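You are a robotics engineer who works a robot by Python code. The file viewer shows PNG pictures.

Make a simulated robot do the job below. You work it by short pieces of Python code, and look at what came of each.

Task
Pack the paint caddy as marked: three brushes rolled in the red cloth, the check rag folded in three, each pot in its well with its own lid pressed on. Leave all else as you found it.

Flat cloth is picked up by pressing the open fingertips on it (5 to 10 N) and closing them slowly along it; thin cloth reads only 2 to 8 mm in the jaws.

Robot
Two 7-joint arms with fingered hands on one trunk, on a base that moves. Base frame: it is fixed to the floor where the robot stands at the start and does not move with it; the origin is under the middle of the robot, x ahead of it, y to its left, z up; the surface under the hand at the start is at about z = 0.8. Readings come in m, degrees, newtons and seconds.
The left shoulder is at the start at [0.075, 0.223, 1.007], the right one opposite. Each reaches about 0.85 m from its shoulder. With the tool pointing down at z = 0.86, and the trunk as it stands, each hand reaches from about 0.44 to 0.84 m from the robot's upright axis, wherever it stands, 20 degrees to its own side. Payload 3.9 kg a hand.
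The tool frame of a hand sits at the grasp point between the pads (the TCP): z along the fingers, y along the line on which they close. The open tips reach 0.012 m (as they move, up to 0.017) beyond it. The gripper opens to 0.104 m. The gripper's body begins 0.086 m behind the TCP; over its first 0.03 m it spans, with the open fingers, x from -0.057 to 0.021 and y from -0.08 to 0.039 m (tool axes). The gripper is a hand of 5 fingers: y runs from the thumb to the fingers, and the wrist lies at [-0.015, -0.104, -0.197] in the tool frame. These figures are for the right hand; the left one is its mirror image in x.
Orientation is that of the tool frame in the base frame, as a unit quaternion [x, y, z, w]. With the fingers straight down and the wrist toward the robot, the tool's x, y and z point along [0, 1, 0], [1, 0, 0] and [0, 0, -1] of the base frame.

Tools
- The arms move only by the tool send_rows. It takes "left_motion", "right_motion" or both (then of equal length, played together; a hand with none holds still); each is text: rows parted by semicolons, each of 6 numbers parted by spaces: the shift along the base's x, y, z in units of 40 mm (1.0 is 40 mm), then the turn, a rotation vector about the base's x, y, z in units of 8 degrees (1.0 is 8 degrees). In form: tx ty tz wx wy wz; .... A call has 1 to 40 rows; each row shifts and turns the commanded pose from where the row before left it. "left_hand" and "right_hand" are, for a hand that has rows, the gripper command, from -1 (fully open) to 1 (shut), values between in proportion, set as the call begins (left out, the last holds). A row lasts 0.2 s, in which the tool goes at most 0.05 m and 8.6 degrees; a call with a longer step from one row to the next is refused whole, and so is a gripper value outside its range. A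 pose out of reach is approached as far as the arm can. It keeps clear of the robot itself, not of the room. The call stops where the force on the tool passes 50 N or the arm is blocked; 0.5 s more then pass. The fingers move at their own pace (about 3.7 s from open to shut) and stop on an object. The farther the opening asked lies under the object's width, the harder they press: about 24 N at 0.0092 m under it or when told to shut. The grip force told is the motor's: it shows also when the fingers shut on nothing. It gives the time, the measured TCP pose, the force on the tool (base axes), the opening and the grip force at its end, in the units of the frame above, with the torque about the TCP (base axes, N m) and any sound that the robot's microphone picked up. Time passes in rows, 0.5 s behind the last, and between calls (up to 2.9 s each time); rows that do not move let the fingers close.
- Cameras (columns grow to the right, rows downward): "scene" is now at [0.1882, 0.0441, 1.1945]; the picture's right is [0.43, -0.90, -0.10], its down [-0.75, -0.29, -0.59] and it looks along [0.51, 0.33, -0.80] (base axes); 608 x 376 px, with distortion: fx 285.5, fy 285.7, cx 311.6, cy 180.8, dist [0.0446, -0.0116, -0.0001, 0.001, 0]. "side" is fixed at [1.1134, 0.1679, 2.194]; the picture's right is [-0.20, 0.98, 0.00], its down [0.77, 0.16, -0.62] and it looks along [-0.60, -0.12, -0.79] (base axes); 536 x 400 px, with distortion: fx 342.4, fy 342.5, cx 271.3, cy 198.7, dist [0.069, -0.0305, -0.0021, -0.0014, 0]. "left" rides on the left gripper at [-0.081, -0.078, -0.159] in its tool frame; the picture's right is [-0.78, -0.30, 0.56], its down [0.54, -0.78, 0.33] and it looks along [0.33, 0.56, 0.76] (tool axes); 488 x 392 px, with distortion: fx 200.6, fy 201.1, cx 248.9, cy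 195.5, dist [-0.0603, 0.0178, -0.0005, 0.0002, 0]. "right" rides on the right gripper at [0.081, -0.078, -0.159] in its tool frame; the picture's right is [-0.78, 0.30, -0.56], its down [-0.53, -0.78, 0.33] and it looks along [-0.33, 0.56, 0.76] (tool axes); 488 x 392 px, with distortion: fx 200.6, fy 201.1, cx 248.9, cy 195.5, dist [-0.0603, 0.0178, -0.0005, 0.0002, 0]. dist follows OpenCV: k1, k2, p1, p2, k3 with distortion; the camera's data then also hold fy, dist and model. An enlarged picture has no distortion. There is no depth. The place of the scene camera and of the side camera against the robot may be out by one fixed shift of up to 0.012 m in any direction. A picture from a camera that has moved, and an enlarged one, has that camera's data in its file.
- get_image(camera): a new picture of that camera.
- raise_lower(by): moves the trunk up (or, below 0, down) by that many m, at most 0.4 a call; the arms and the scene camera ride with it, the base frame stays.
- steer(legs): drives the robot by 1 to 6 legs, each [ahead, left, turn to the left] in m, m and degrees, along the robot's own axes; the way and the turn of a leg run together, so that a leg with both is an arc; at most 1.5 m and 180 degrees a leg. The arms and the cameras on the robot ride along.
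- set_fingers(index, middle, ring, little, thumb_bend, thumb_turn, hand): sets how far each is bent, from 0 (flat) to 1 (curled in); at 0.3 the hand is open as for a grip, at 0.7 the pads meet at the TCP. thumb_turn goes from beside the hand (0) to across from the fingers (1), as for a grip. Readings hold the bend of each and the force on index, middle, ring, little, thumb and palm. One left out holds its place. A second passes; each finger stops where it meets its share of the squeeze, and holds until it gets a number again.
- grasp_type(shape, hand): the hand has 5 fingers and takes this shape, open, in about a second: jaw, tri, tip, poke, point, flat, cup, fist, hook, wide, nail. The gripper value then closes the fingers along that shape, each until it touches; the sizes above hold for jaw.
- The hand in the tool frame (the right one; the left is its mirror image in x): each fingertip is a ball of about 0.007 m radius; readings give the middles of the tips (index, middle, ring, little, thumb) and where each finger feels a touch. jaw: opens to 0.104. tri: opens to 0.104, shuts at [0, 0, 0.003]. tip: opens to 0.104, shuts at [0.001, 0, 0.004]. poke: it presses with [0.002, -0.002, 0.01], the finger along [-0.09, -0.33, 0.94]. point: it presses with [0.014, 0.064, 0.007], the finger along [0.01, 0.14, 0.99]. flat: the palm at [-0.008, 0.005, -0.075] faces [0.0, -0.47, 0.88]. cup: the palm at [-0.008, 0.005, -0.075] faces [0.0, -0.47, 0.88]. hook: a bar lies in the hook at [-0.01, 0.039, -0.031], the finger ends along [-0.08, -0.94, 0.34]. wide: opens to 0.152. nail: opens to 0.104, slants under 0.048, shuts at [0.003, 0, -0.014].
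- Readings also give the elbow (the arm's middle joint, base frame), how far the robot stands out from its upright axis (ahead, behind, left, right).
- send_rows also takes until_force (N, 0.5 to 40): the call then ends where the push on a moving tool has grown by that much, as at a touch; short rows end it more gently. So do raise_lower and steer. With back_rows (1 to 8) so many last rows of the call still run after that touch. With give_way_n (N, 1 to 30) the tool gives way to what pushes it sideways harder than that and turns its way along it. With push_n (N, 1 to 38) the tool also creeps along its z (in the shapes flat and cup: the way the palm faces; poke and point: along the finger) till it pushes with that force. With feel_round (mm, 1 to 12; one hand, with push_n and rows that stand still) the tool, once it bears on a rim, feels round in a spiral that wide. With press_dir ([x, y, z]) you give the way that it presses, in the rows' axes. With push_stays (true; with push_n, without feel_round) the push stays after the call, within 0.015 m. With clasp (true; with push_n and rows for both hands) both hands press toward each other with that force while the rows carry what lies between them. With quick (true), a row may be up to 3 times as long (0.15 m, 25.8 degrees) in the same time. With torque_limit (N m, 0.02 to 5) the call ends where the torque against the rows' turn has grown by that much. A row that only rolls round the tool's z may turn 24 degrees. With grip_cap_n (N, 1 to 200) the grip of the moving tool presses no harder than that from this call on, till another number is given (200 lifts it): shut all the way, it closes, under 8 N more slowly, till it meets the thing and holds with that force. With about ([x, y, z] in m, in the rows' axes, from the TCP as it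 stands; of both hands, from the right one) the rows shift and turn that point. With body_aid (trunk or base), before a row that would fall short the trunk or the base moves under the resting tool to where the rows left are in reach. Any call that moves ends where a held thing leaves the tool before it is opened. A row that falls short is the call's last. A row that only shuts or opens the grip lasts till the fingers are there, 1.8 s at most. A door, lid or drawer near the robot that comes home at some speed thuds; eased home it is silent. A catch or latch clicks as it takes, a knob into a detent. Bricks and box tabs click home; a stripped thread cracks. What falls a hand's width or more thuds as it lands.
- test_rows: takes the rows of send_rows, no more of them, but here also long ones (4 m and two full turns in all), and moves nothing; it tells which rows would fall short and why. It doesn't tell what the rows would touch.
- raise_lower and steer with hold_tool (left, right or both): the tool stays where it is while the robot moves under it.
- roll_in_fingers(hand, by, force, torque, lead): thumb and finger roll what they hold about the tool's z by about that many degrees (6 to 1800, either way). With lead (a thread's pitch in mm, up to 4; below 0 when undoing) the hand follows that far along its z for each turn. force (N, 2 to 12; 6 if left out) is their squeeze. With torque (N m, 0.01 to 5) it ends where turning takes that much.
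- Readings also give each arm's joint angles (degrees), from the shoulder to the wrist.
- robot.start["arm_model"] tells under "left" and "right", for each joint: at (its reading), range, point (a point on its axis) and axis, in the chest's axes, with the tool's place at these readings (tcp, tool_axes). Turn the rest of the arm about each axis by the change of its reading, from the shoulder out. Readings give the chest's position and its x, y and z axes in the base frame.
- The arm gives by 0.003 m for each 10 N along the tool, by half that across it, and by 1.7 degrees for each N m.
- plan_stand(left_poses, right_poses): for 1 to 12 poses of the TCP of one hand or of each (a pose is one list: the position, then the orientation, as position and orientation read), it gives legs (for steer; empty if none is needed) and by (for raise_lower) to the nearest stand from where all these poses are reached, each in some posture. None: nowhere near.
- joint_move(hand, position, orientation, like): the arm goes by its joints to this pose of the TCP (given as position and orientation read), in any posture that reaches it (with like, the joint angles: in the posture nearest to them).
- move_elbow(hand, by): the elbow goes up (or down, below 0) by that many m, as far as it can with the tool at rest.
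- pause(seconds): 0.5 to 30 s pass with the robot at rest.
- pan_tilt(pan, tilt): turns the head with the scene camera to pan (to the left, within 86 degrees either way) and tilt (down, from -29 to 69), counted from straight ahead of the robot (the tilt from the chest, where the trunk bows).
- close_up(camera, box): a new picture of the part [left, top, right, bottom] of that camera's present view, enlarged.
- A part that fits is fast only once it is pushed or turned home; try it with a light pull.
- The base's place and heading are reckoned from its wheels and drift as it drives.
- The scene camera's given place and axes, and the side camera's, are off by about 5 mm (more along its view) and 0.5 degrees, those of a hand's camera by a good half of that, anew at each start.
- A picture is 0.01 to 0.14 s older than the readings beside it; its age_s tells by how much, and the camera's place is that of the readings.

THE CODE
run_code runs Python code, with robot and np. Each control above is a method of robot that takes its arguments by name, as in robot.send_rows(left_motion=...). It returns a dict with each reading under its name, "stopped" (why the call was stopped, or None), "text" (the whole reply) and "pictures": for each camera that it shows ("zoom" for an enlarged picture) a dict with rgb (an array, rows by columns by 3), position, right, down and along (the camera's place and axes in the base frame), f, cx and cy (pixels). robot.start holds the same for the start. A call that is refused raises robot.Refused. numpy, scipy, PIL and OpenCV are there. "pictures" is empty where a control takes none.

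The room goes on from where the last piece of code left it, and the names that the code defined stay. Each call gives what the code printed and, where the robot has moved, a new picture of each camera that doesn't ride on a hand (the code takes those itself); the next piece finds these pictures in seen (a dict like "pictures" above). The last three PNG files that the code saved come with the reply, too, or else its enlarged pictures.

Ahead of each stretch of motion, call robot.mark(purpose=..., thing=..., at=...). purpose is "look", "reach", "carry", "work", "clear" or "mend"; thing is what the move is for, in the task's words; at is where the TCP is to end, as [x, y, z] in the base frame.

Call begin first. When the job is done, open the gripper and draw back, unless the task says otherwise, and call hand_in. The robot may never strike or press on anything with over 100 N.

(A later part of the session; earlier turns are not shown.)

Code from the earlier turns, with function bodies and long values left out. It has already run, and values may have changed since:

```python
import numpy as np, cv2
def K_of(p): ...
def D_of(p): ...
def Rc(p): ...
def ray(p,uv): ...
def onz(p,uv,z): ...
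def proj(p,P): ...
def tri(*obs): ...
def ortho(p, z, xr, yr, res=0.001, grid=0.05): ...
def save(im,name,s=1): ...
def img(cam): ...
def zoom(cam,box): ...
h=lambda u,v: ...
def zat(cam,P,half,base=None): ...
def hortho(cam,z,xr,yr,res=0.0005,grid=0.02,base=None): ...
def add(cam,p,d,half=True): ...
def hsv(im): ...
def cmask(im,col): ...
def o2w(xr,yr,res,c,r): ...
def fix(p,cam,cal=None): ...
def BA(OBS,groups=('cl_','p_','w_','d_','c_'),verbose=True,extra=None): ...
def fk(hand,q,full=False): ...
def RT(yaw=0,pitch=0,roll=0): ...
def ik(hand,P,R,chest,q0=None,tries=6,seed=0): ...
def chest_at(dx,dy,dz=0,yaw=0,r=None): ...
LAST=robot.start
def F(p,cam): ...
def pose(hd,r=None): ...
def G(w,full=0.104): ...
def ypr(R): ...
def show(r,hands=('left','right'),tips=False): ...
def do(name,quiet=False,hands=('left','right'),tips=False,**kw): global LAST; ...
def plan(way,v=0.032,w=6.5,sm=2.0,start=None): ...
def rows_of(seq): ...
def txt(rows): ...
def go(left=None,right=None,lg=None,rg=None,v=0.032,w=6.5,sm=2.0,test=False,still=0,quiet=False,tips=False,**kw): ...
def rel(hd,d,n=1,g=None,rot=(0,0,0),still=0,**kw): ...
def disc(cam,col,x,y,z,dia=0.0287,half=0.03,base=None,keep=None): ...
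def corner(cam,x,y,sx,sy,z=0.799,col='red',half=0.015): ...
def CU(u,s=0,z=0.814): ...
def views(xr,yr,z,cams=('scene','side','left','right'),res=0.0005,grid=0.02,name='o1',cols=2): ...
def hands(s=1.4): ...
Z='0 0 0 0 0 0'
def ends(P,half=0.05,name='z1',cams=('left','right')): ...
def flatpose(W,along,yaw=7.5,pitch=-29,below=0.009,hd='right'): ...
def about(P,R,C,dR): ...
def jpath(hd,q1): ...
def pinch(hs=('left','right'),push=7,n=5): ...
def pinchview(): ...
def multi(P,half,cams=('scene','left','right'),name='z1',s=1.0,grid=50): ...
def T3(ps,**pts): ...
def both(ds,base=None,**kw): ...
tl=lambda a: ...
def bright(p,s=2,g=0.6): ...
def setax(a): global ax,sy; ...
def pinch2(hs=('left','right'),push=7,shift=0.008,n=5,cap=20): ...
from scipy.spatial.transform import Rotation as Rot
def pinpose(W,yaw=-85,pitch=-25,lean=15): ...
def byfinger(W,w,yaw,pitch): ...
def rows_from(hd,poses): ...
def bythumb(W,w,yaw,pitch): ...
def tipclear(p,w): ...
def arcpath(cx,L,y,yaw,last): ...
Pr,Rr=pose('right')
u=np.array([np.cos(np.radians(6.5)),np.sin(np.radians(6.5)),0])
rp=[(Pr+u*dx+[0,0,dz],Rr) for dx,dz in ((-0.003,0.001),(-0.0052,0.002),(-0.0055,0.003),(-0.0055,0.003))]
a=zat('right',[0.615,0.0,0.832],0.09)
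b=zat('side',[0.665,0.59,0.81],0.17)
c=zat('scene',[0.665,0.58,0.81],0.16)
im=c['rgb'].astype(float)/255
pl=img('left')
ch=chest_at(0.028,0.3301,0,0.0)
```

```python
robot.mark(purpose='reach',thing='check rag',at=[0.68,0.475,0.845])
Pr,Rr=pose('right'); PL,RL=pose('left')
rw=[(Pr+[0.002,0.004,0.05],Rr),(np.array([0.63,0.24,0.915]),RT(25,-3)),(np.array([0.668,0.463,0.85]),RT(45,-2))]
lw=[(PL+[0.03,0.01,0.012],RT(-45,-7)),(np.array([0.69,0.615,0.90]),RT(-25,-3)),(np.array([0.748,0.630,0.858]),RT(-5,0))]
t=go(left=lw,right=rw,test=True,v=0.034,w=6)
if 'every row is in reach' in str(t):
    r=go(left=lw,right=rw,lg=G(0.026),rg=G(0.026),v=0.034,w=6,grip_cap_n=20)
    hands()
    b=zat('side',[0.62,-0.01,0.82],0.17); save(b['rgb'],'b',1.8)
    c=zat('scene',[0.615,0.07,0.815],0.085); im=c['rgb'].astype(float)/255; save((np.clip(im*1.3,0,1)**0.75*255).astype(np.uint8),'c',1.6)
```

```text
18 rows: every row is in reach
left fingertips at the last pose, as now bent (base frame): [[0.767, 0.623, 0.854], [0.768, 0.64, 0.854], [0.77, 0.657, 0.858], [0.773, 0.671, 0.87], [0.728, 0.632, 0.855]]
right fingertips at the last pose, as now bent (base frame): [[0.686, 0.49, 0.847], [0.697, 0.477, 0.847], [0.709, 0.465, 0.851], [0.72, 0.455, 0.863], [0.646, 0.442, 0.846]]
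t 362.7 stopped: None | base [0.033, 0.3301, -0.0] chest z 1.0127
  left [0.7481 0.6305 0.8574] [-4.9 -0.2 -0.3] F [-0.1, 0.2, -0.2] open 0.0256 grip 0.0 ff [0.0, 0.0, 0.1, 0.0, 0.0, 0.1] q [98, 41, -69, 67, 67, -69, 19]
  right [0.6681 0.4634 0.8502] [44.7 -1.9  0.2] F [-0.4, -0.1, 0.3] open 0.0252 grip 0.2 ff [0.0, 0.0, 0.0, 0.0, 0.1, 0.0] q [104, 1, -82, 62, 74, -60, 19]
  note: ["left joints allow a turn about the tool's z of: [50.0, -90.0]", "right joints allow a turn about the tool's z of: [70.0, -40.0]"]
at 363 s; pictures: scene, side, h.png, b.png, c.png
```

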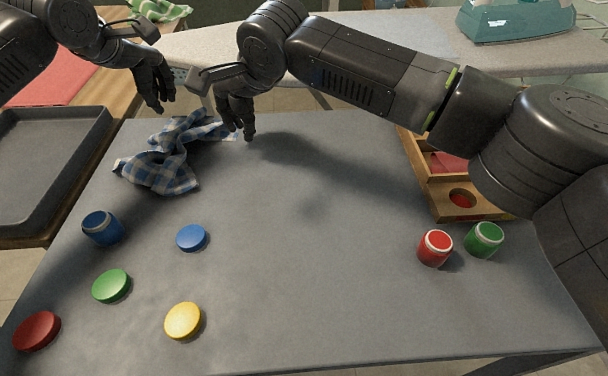

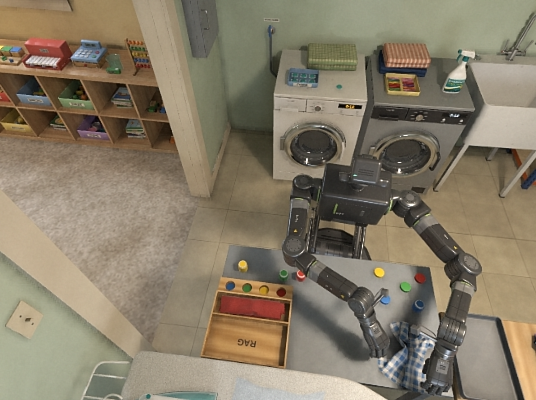

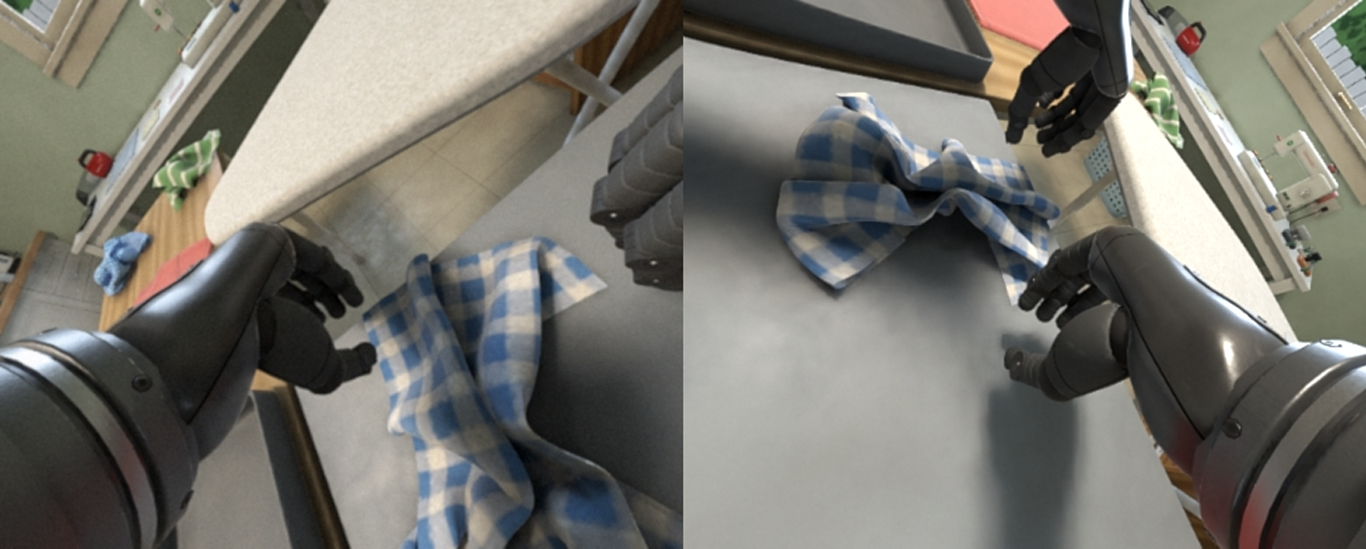

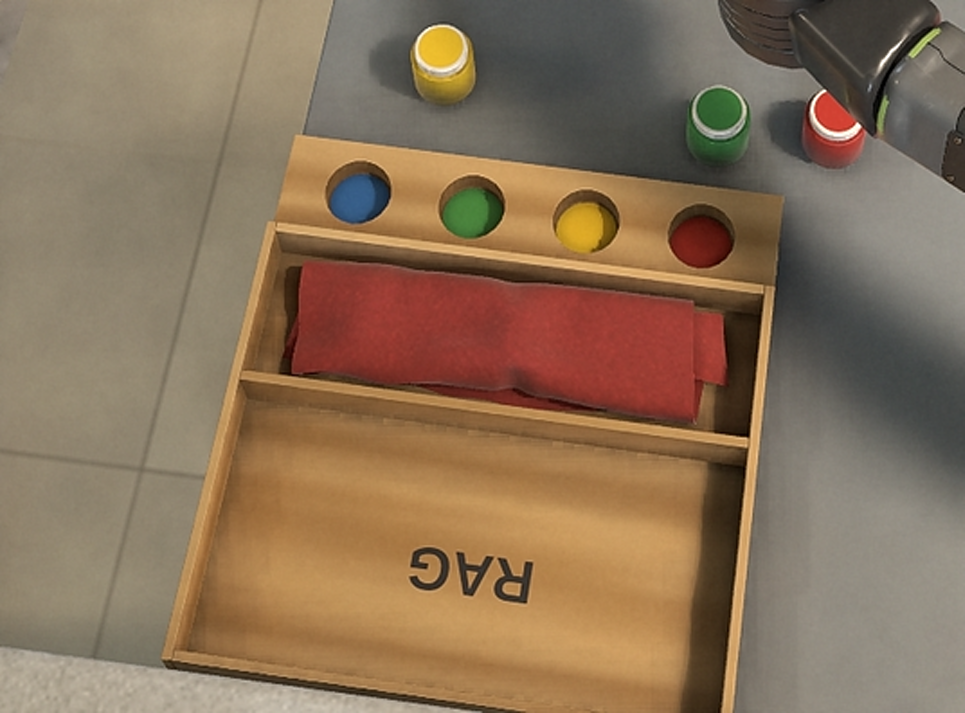

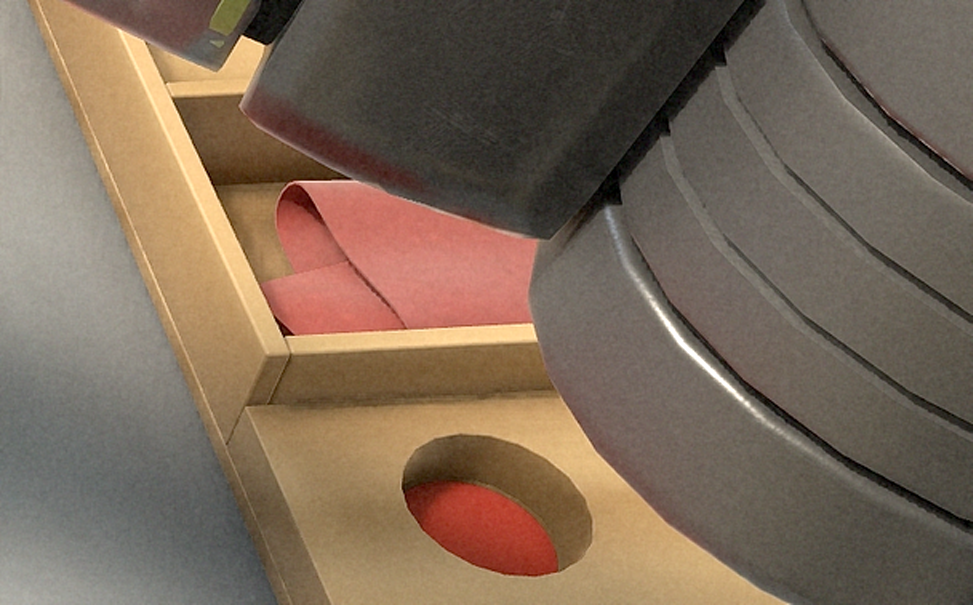

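```python
views((0.64,0.82),(0.44,0.70),0.801,cams=('left','right'),res=0.0003,name='o1',cols=1)
```

```text
at 363 s; pictures: o1.png
```

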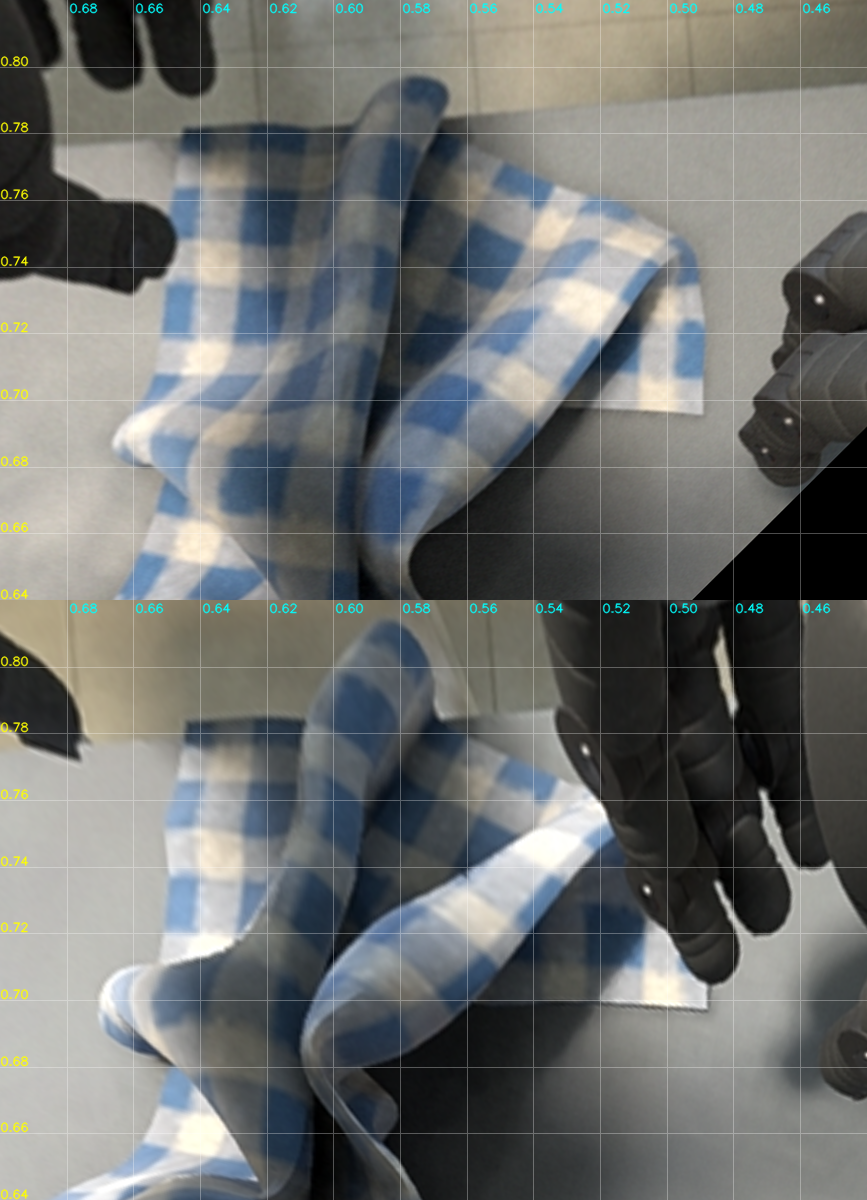

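```python
robot.mark(purpose='reach',thing='check rag',at=[0.699,0.49,0.813])
lw=[(np.array([0.750,0.6295,0.835]),RT(-4,0)),(np.array([0.7505,0.629,0.816]),RT(-3,0))]
rw=[(np.array([0.682,0.474,0.822]),RT(45,0)),(np.array([0.698,0.489,0.8165]),RT(45,0))]
r=go(left=lw,right=rw,v=0.012,w=4)
r=do('send_rows',left_motion=';'.join([Z]*4),right_motion=';'.join([Z]*4),push_n=6,quiet=True)
d=np.array([-0.707,-0.707,0])*0.055/9/0.04
r=do('send_rows',left_motion=';'.join(['-0.02 0 0 0 0 0']*4+[Z]*5),right_motion=';'.join([f'{d[0]:.4f} {d[1]:.4f} 0 0 0 0']*9),left_hand=1,push_n=6,grip_cap_n=20)
views((0.60,0.80),(0.40,0.68),0.801,cams=('left','right'),res=0.0003,name='o1',cols=1)
hands()
```

```text
t 364.7 stopped: None | base [0.033, 0.3301, -0.0] chest z 1.0126
  left [0.7508 0.6291 0.816 ] [-3.2  0.3  0.3] F [-0.1, 0.3, -0.1] open 0.0256 grip 0.1 ff [0.0, 0.0, 0.1, 0.1, 0.0, 0.0] q [94, 40, -70, 67, 64, -66, 22]
  right [0.6982 0.4887 0.8164] [45.2 -0.2  0.2] F [-0.3, -0.2, 0.4] open 0.0252 grip 0.0 ff [0.0, 0.1, 0.1, 0.0, 0.0, 0.0] q [102, -10, -84, 42, 81, -56, 7]
  note: ["left joints allow a turn about the tool's z of: [50.0, -90.0]", "right joints allow a turn about the tool's z of: [50.0, -20.0]"]
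t 368.4 stopped: None | base [0.033, 0.3301, -0.0] chest z 1.0126
  left [0.7476 0.6283 0.8135] [-3.3  0.   0.2] F [-0.4, -1.2, 5.9] open 0.0 grip 19.9 ff [0.0, 0.1, 0.0, 0.0, 0.1, 0.0] q [93, 41, -69, 68, 64, -65, 23]
  right [0.6597 0.4511 0.8123] [45.2 -0.6  0.1] F [0.7, 0.8, 5.6] open 0.0263 grip 0.1 ff [0.0, 0.1, 0.0, 0.1, 0.8, 0.0] q [102, 3, -86, 65, 75, -57, 20]
  note: ["left joints allow a turn about the tool's z of: [50.0, -90.0]", "right joints allow a turn about the tool's z of: [80.0, -50.0]"]
at 369 s; pictures: scene, side, o1.png, h.png
```

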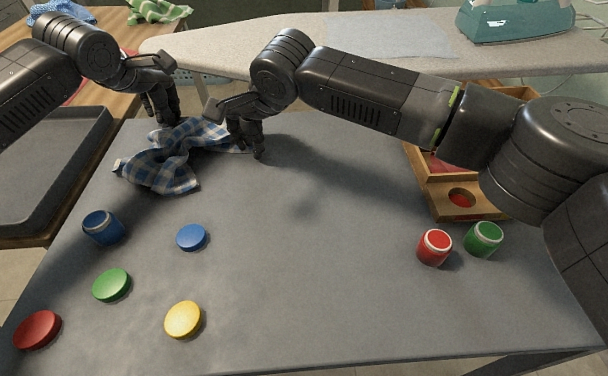

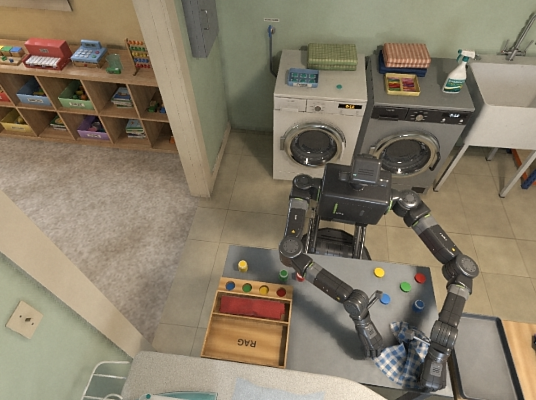

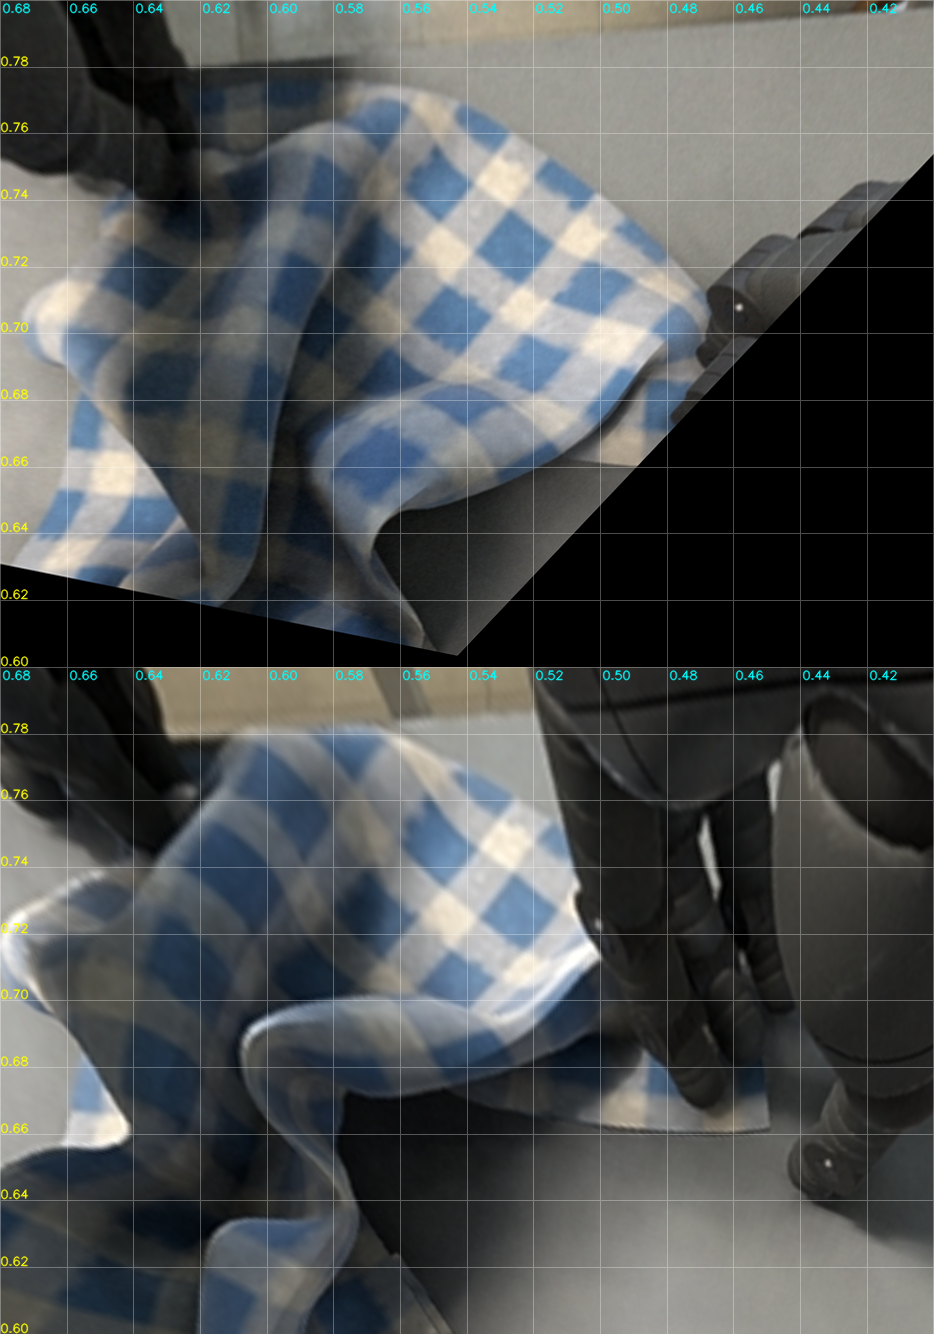

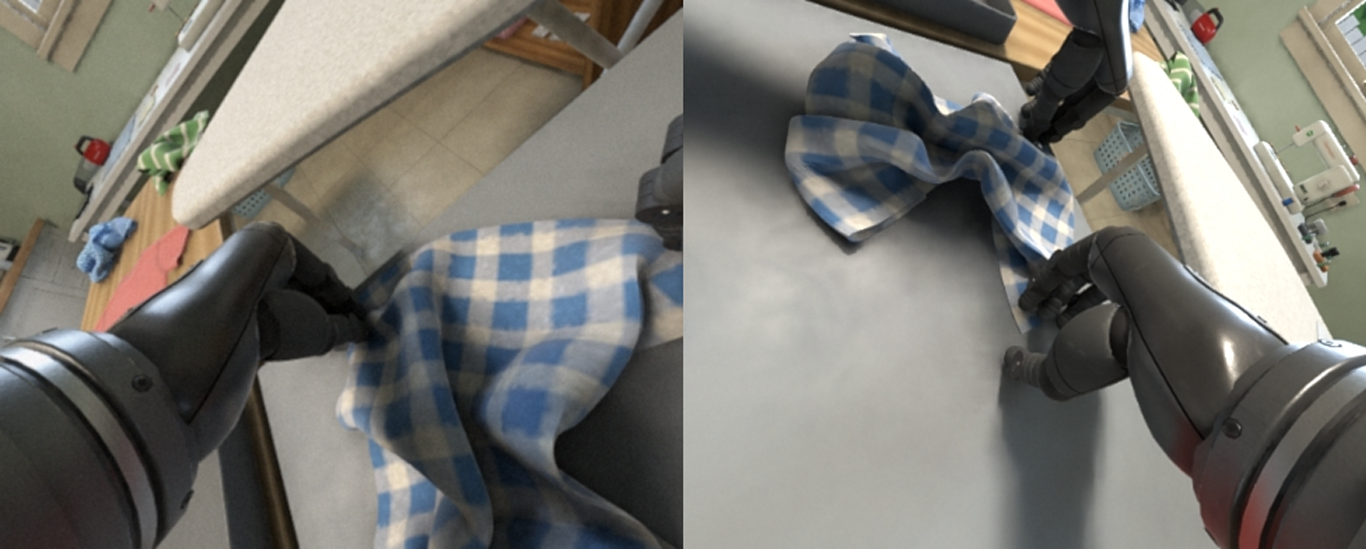

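```python
robot.mark(purpose='work',thing='check rag',at=[0.755,0.62,0.93])
PL,RL=pose('left')
r=go(left=[(PL+[0,0,0.03],RL),(np.array([0.755,0.620,0.93]),RT(-8,0))],v=0.016)
views((0.60,0.80),(0.40,0.62),0.801,cams=('left','right','side','scene'),res=0.0004,name='o1',cols=2)
hands()
```

```text
t 371.0 stopped: None | base [0.033, 0.3301, -0.0] chest z 1.0126
  left [0.7547 0.6214 0.9266] [-7.5  0.2 -0. ] F [-0.1, -0.1, -0.2] open 0.0 grip 20.2 ff [0.1, 0.1, 0.1, 0.0, 0.0, 0.0] q [104, 36, -65, 59, 68, -76, 13]
  note: ["left joints allow a turn about the tool's z of: [40.0, -80.0]"]
at 371 s; pictures: scene, side, o1.png, h.png
```

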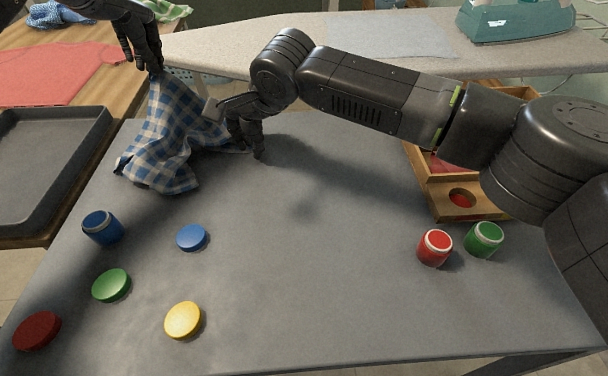

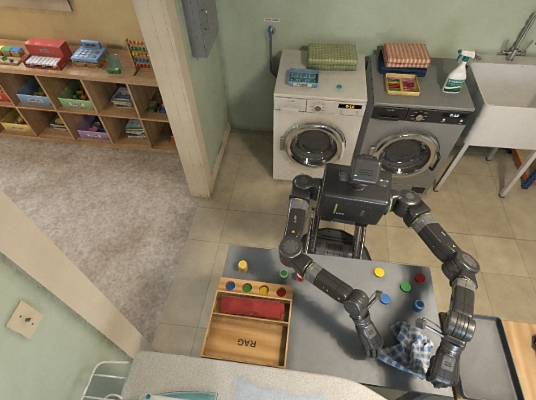

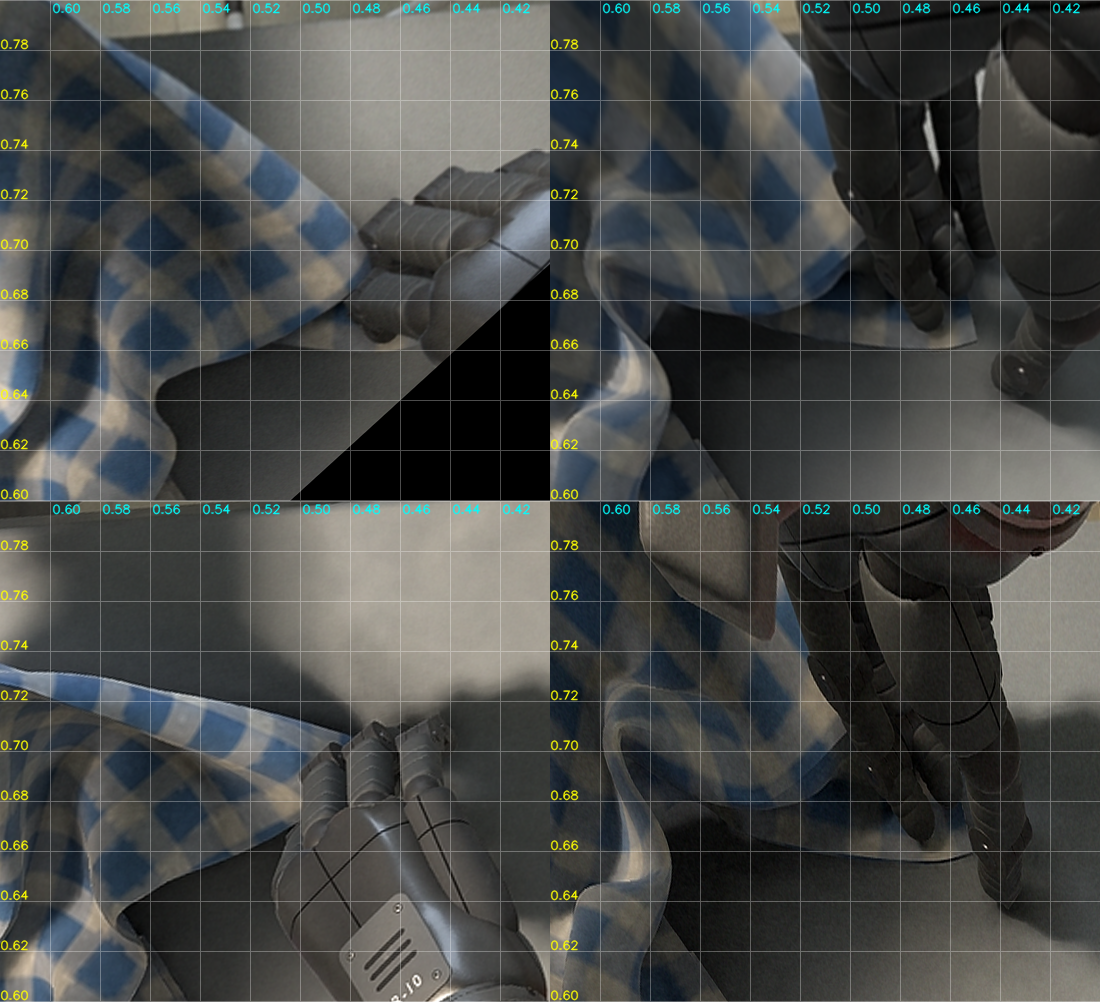

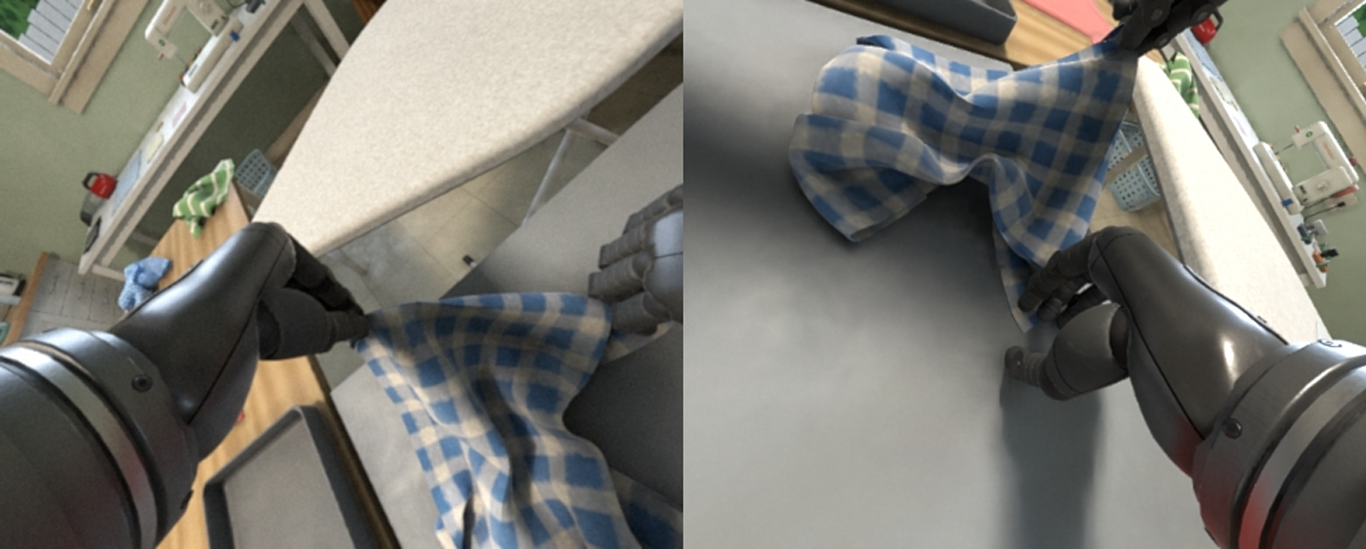

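```python
robot.mark(purpose='work',thing='check rag',at=[0.68,0.385,0.815])
Pr,Rr=pose('right'); tipI=np.array(LAST['right_fingertips'][0]); WI=Pr+Rr.apply(tipI); print(WI)
def rpose(W,yaw,pitch,lean):
    R=RT(yaw,pitch)*Rot.from_euler('y',lean,degrees=True)
    return np.array(W)-R.apply(tipI),R
for ln in (-9,9):
    P_,R_=rpose(WI,45,4,ln); print(ln,np.round((P_+R_.apply(np.array(LAST['right_fingertips'])))[:,2],4))
```

```text
[0.66878458 0.46863476 0.80840329]
-9 [0.8084 0.8126 0.8181 0.8318 0.8142]
9 [0.8084 0.8075 0.8073 0.8166 0.8125]
at 371 s; pictures: none, as the robot has not moved
```

```python
PL,RL=pose('left')
n=12
rp=[];lp=[]
for i in range(1,n+1):
    t=i/n; tt=max(0,(i-2)/(n-2))
    rp.append(rpose(WI+np.array([0.020,-0.078,0])*tt+[0,0,-0.0012],45-12*tt,4*min(1,i/2),-9*min(1,i/2)))
    lp.append((PL+(np.array([0.742,0.622,0.848])-PL)*tt**1.6,RL))
r=do('send_rows',left_motion=rows_from('left',lp),right_motion=rows_from('right',rp))
Pq,Rq=pose('right'); print(np.round(Pq+Rq.apply(np.array(LAST['right_fingertips'])),4))
views((0.60,0.80),(0.33,0.60),0.801,cams=('left','right','side','scene'),res=0.0004,name='o1',cols=2)
hands()
```

```text
t 374.1 stopped: None | base [0.033, 0.3301, -0.0] chest z 1.0134
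  left [0.7418 0.6221 0.8477] [-7.5  0.2 -0.1] F [-0.3, -0.1, -0.3] open 0.0 grip 19.6 ff [0.0, 0.1, 0.0, 0.0, 0.0, 0.1] q [95, 41, -67, 68, 66, -69, 18]
  right [0.6761 0.3782 0.8147] [33.2  3.7 -8.9] F [-0.8, 2.7, 9.2] open 0.0259 grip 0.1 ff [7.3, 0.1, 0.0, 0.1, 0.0, 0.1] q [106, 8, -91, 71, 68, -65, 32]
  note: ["left joints allow a turn about the tool's z of: [50.0, -100.0]", "right joints allow a turn about the tool's z of: [80.0, -60.0]"]
[[0.6899 0.3932 0.8084]
 [0.6992 0.3804 0.8124]
 [0.7091 0.3659 0.8179]
 [0.7185 0.3576 0.8316]
 [0.6586 0.3667 0.8138]]
at 374 s; pictures: scene, side, o1.png, h.png
```

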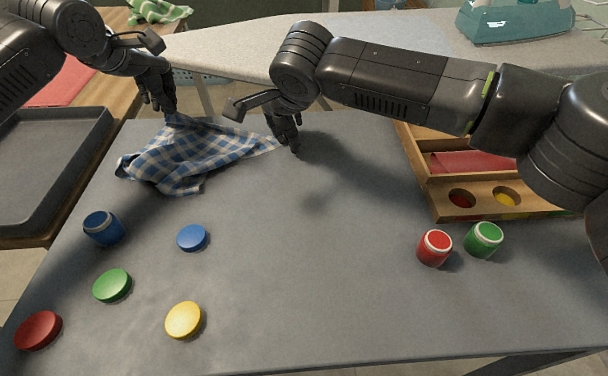

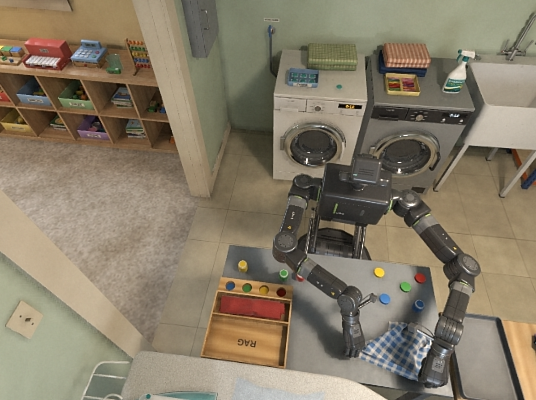

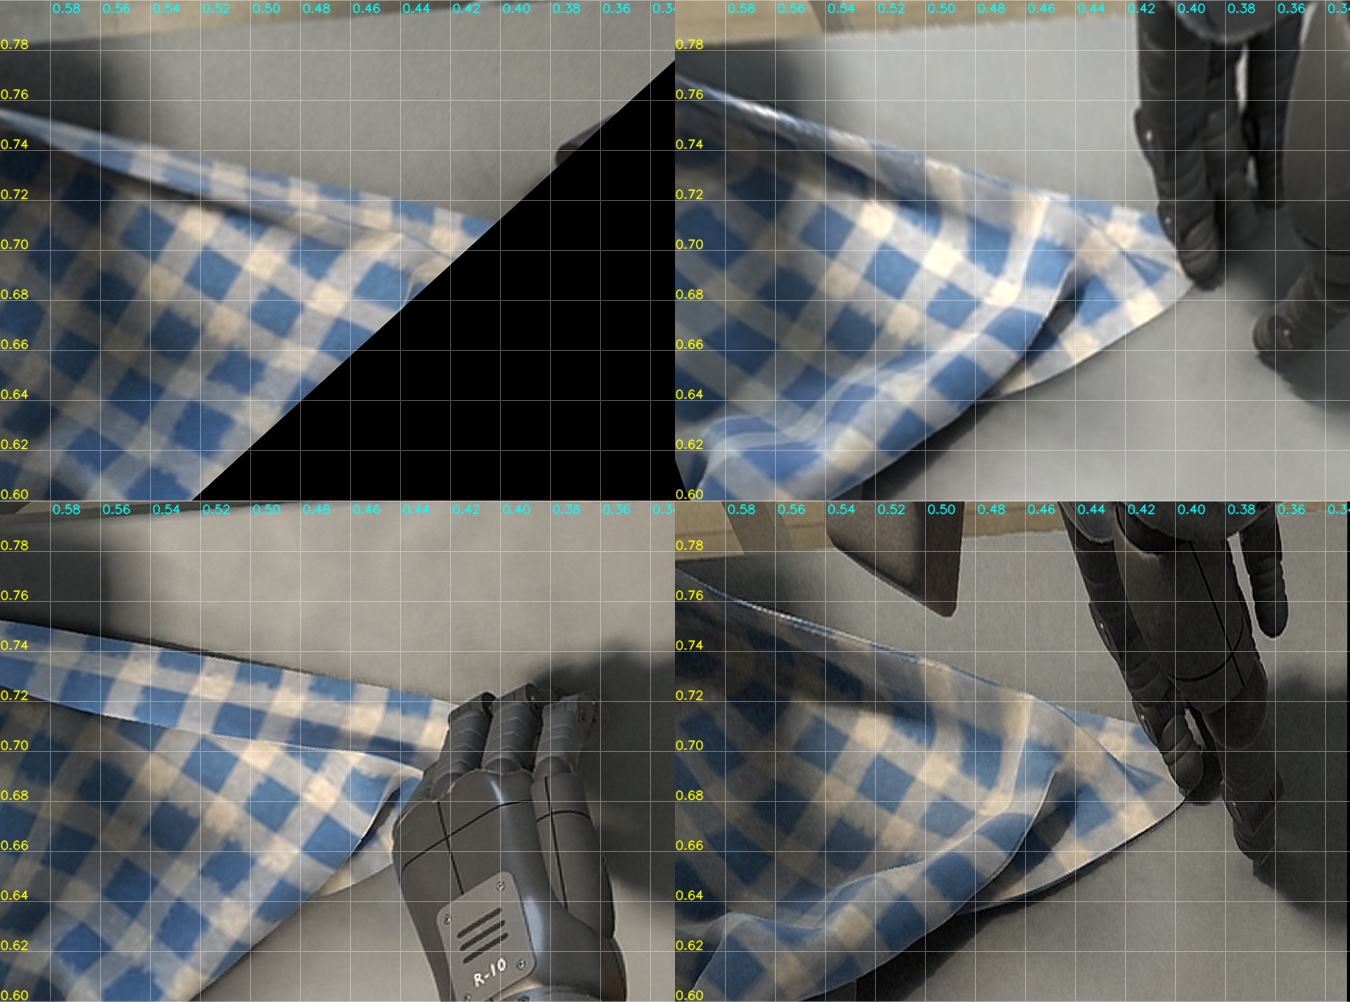

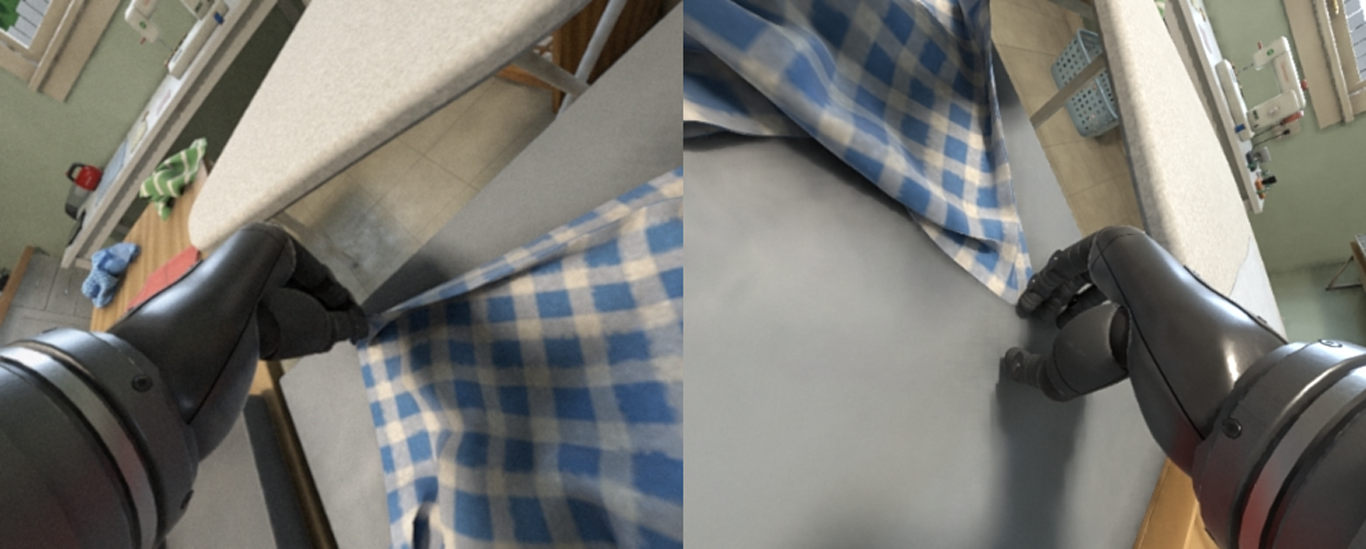

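```python
robot.mark(purpose='reach',thing='check rag',at=[0.70,0.415,0.835])
PL,RL=pose('left'); Pr,Rr=pose('right')
r=go(left=[(np.array([0.738,0.607,0.838]),RL),(np.array([0.735,0.602,0.835]),RL)],right=[(Pr+[0,0.002,0.018],RT(38,2)),(np.array([0.690,0.400,0.842]),RT(62,0))],rg=G(0.026),v=0.016,w=6)
views((0.62,0.78),(0.34,0.52),0.801,cams=('left','right','side','scene'),res=0.0003,name='o1',cols=2)
```

```text
t 376.3 stopped: None | base [0.033, 0.3301, -0.0] chest z 1.0133
  left [0.7353 0.6016 0.8351] [-7.4  0.2 -0.1] F [-0.2, 0.3, -0.4] open 0.0 grip 20.3 ff [0.0, 0.1, 0.0, 0.1, 0.1, 0.0] q [94, 41, -67, 72, 64, -69, 22]
  right [0.69   0.3974 0.8374] [61.9  0.7  0.1] F [-0.2, -0.1, 0.3] open 0.026 grip 0.0 ff [0.0, 0.1, 0.0, 0.0, 0.1, 0.0] q [101, 6, -77, 54, 90, -63, -16]
  note: ["left joints allow a turn about the tool's z of: [60.0, -100.0]", "right joints allow a turn about the tool's z of: [110.0, -20.0]"]
at 376 s; pictures: scene, side, o1.png
```

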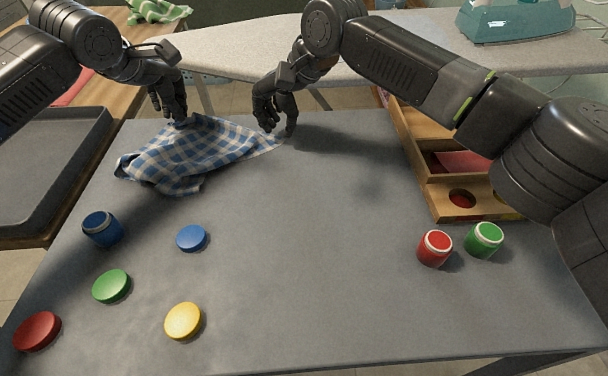

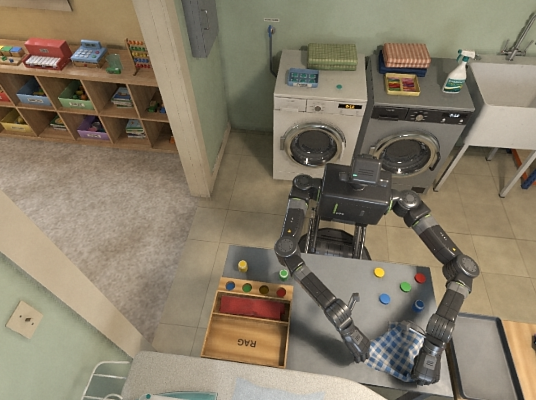

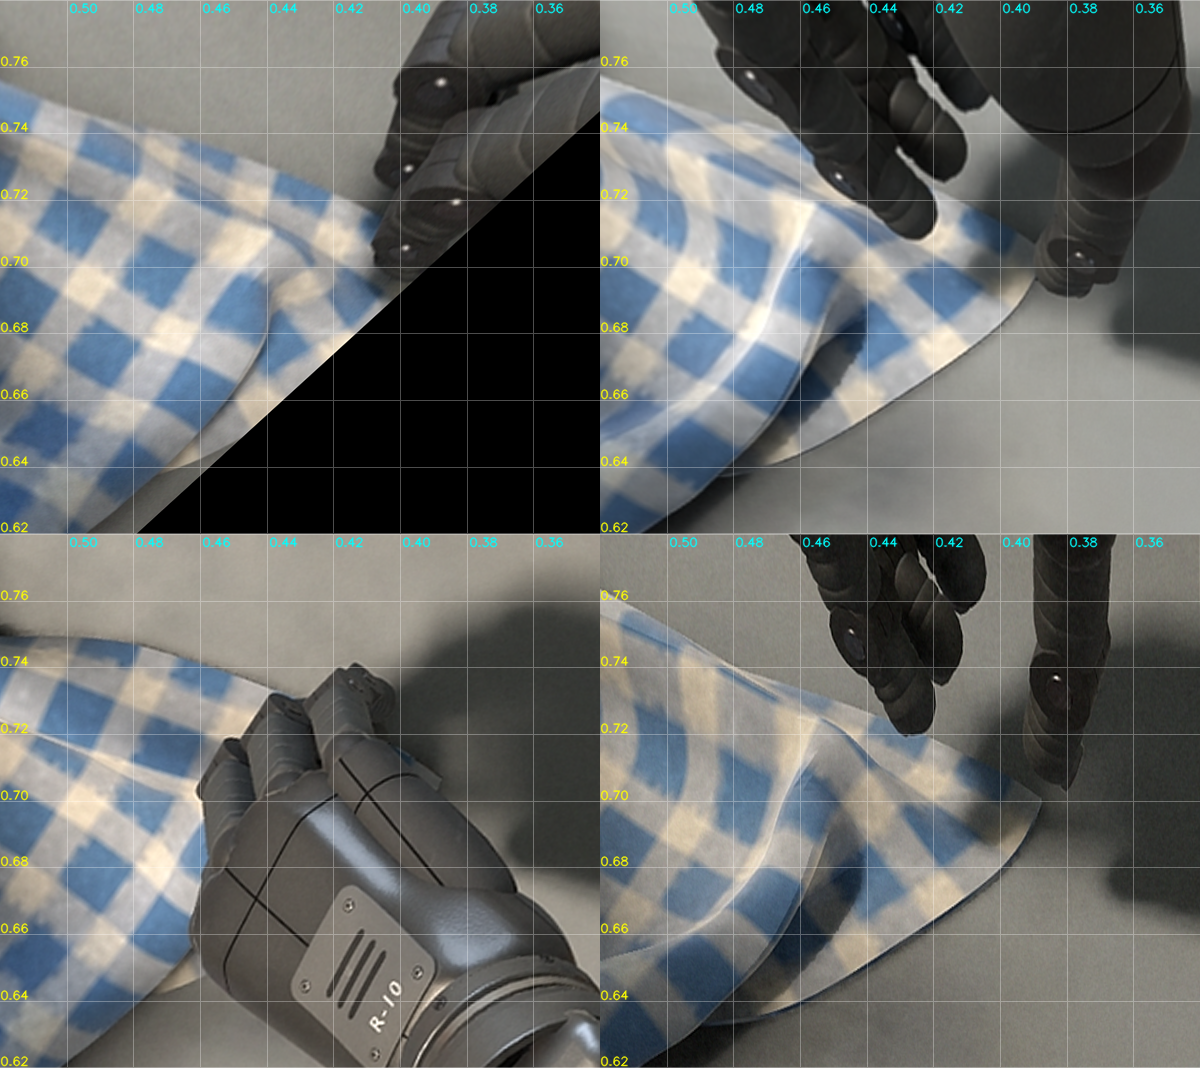

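```python
robot.mark(purpose='reach',thing='check rag',at=[0.7045,0.4215,0.813])
r=go(right=[(np.array([0.703,0.419,0.832]),RT(65,0)),(np.array([0.7045,0.4215,0.8165]),RT(65,0))],v=0.012,quiet=True)
pinch2(('right',),7,0.005)
robot.mark(purpose='carry',thing='check rag',at=[0.68,0.39,0.88])
PL,RL=pose('left'); Pr,Rr=pose('right')
r=go(left=[(np.array([0.715,0.605,0.89]),RT(-15,0))],right=[(np.array([0.695,0.415,0.885]),RT(60,0))],v=0.016)
hands()
```

```text
t 378.7 stopped: None | base [0.033, 0.3301, -0.0] chest z 1.0124
  right [0.705  0.4216 0.8125] [64.9  0.1 -0.1] F [-1.0, 0.2, 7.0] open 0.0265 grip 0.0 ff [0.0, 0.0, 0.0, 0.0, 0.0, 0.0] q [101, -1, -81, 41, 97, -60, -27]
  note: ["right joints allow a turn about the tool's z of: [100.0, -10.0]"]
   torque [[0.02, 0.01, -0.01]]
t 382.2 stopped: None | base [0.033, 0.3301, -0.0] chest z 1.0123
  right [0.7075 0.4257 0.8129] [64.8  0.3 -0.2] F [-0.9, -1.8, 8.0] open 0.0 grip 20.3 ff [0.1, 0.0, 0.1, 0.1, 0.0, 0.0] q [101, -3, -80, 38, 97, -61, -28]
  note: ["right joints allow a turn about the tool's z of: [100.0, -10.0]"]
t 384.1 stopped: None | base [0.033, 0.3301, -0.0] chest z 1.0121
  left [0.7152 0.605  0.8893] [-15.3   0.    0.2] F [-0.2, 0.1, -0.2] open 0.0 grip 20.8 ff [0.0, 0.0, 0.0, 0.0, 0.1, 0.1] q [99, 44, -66, 75, 72, -73, 13]
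  right [0.6939 0.4156 0.8813] [60.3 -0.4 -0. ] F [-0.1, 0.3, 0.1] open 0.0 grip 20.2 ff [0.1, 0.0, 0.0, 0.1, 0.0, 0.0] q [107, 2, -79, 49, 94, -64, -15]
  note: ["left joints allow a turn about the tool's z of: [60.0, -120.0]", "right joints allow a turn about the tool's z of: [90.0, -20.0]"]
at 384 s; pictures: scene, side, h.png
```

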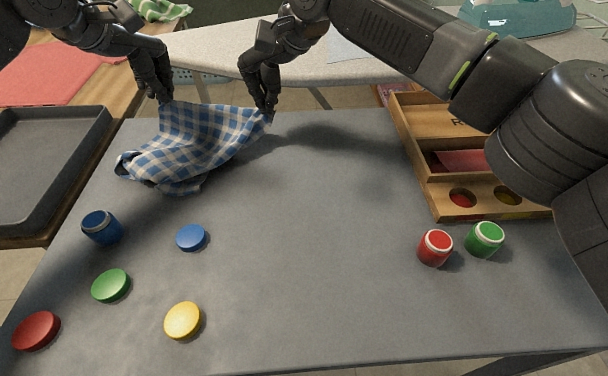

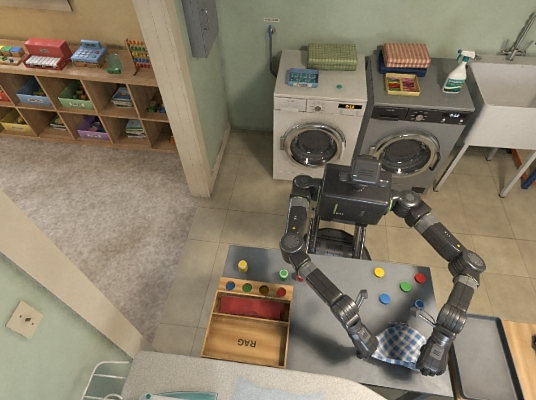

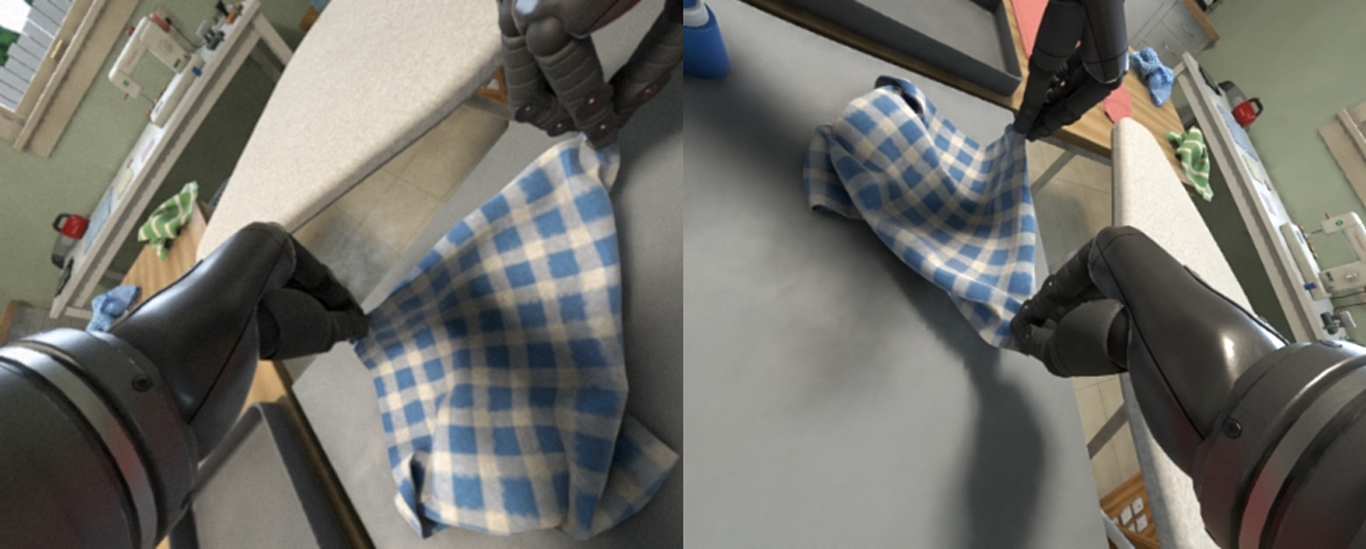

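```python
def Rhand(yaw,tilt):  # hand turned by yaw, then leaned about the base's y
    return Rot.from_euler('y',tilt,degrees=True)*RT(yaw,0)
lw=[(np.array([0.69,0.56,0.98]),Rhand(-22,-8)),(np.array([0.665,0.49,1.08]),Rhand(-28,-18)),(np.array([0.645,0.43,1.15]),Rhand(-30,-25))]
rw=[(np.array([0.685,0.368,0.98]),Rhand(55,-8)),(np.array([0.672,0.296,1.08]),Rhand(50,-18)),(np.array([0.659,0.235,1.15]),Rhand(45,-25))]
t=go(left=lw,right=rw,test=True,v=0.026,w=5)
if 'every row is in reach' in str(t):
    robot.mark(purpose='carry',thing='check rag',at=[0.659,0.235,1.15])
    r=go(left=lw,right=rw,v=0.026,w=5)
    c=zat('scene',[0.65,0.33,1.0],0.24); im=c['rgb'].astype(float)/255; save((np.clip(im*1.2,0,1)**0.8*255).astype(np.uint8),'c',1.7)
    hands()
```

```text
15 rows: every row is in reach
left fingertips at the last pose, as now bent (base frame): [[0.654, 0.424, 1.15], [0.654, 0.439, 1.15], [0.657, 0.455, 1.156], [0.66, 0.466, 1.172], [0.645, 0.43, 1.147]]
right fingertips at the last pose, as now bent (base frame): [[0.657, 0.239, 1.144], [0.669, 0.228, 1.151], [0.677, 0.214, 1.157], [0.683, 0.205, 1.174], [0.658, 0.23, 1.146]]
t 388.2 stopped: None | base [0.033, 0.3301, -0.0] chest z 1.0131
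  left [0.6445 0.4299 1.1507] [-32.7 -21.8  13.2] F [-0.3, 0.1, 0.0] open 0.0 grip 20.2 ff [0.1, 0.0, 0.0, 0.0, 0.1, 0.0] q [121, 31, -60, 88, 68, -81, 22]
  right [0.6582 0.234  1.1501] [ 47.8 -17.3 -18.3] F [-0.5, 0.3, 0.2] open 0.0 grip 20.2 ff [0.1, 0.1, 0.0, 0.0, 0.1, 0.0] q [131, 32, -76, 80, 88, -69, 3]
  note: ["left joints allow a turn about the tool's z of: [90.0, -140.0]", "right joints allow a turn about the tool's z of: [140.0, -70.0]"]
at 389 s; pictures: scene, side, c.png, h.png
```

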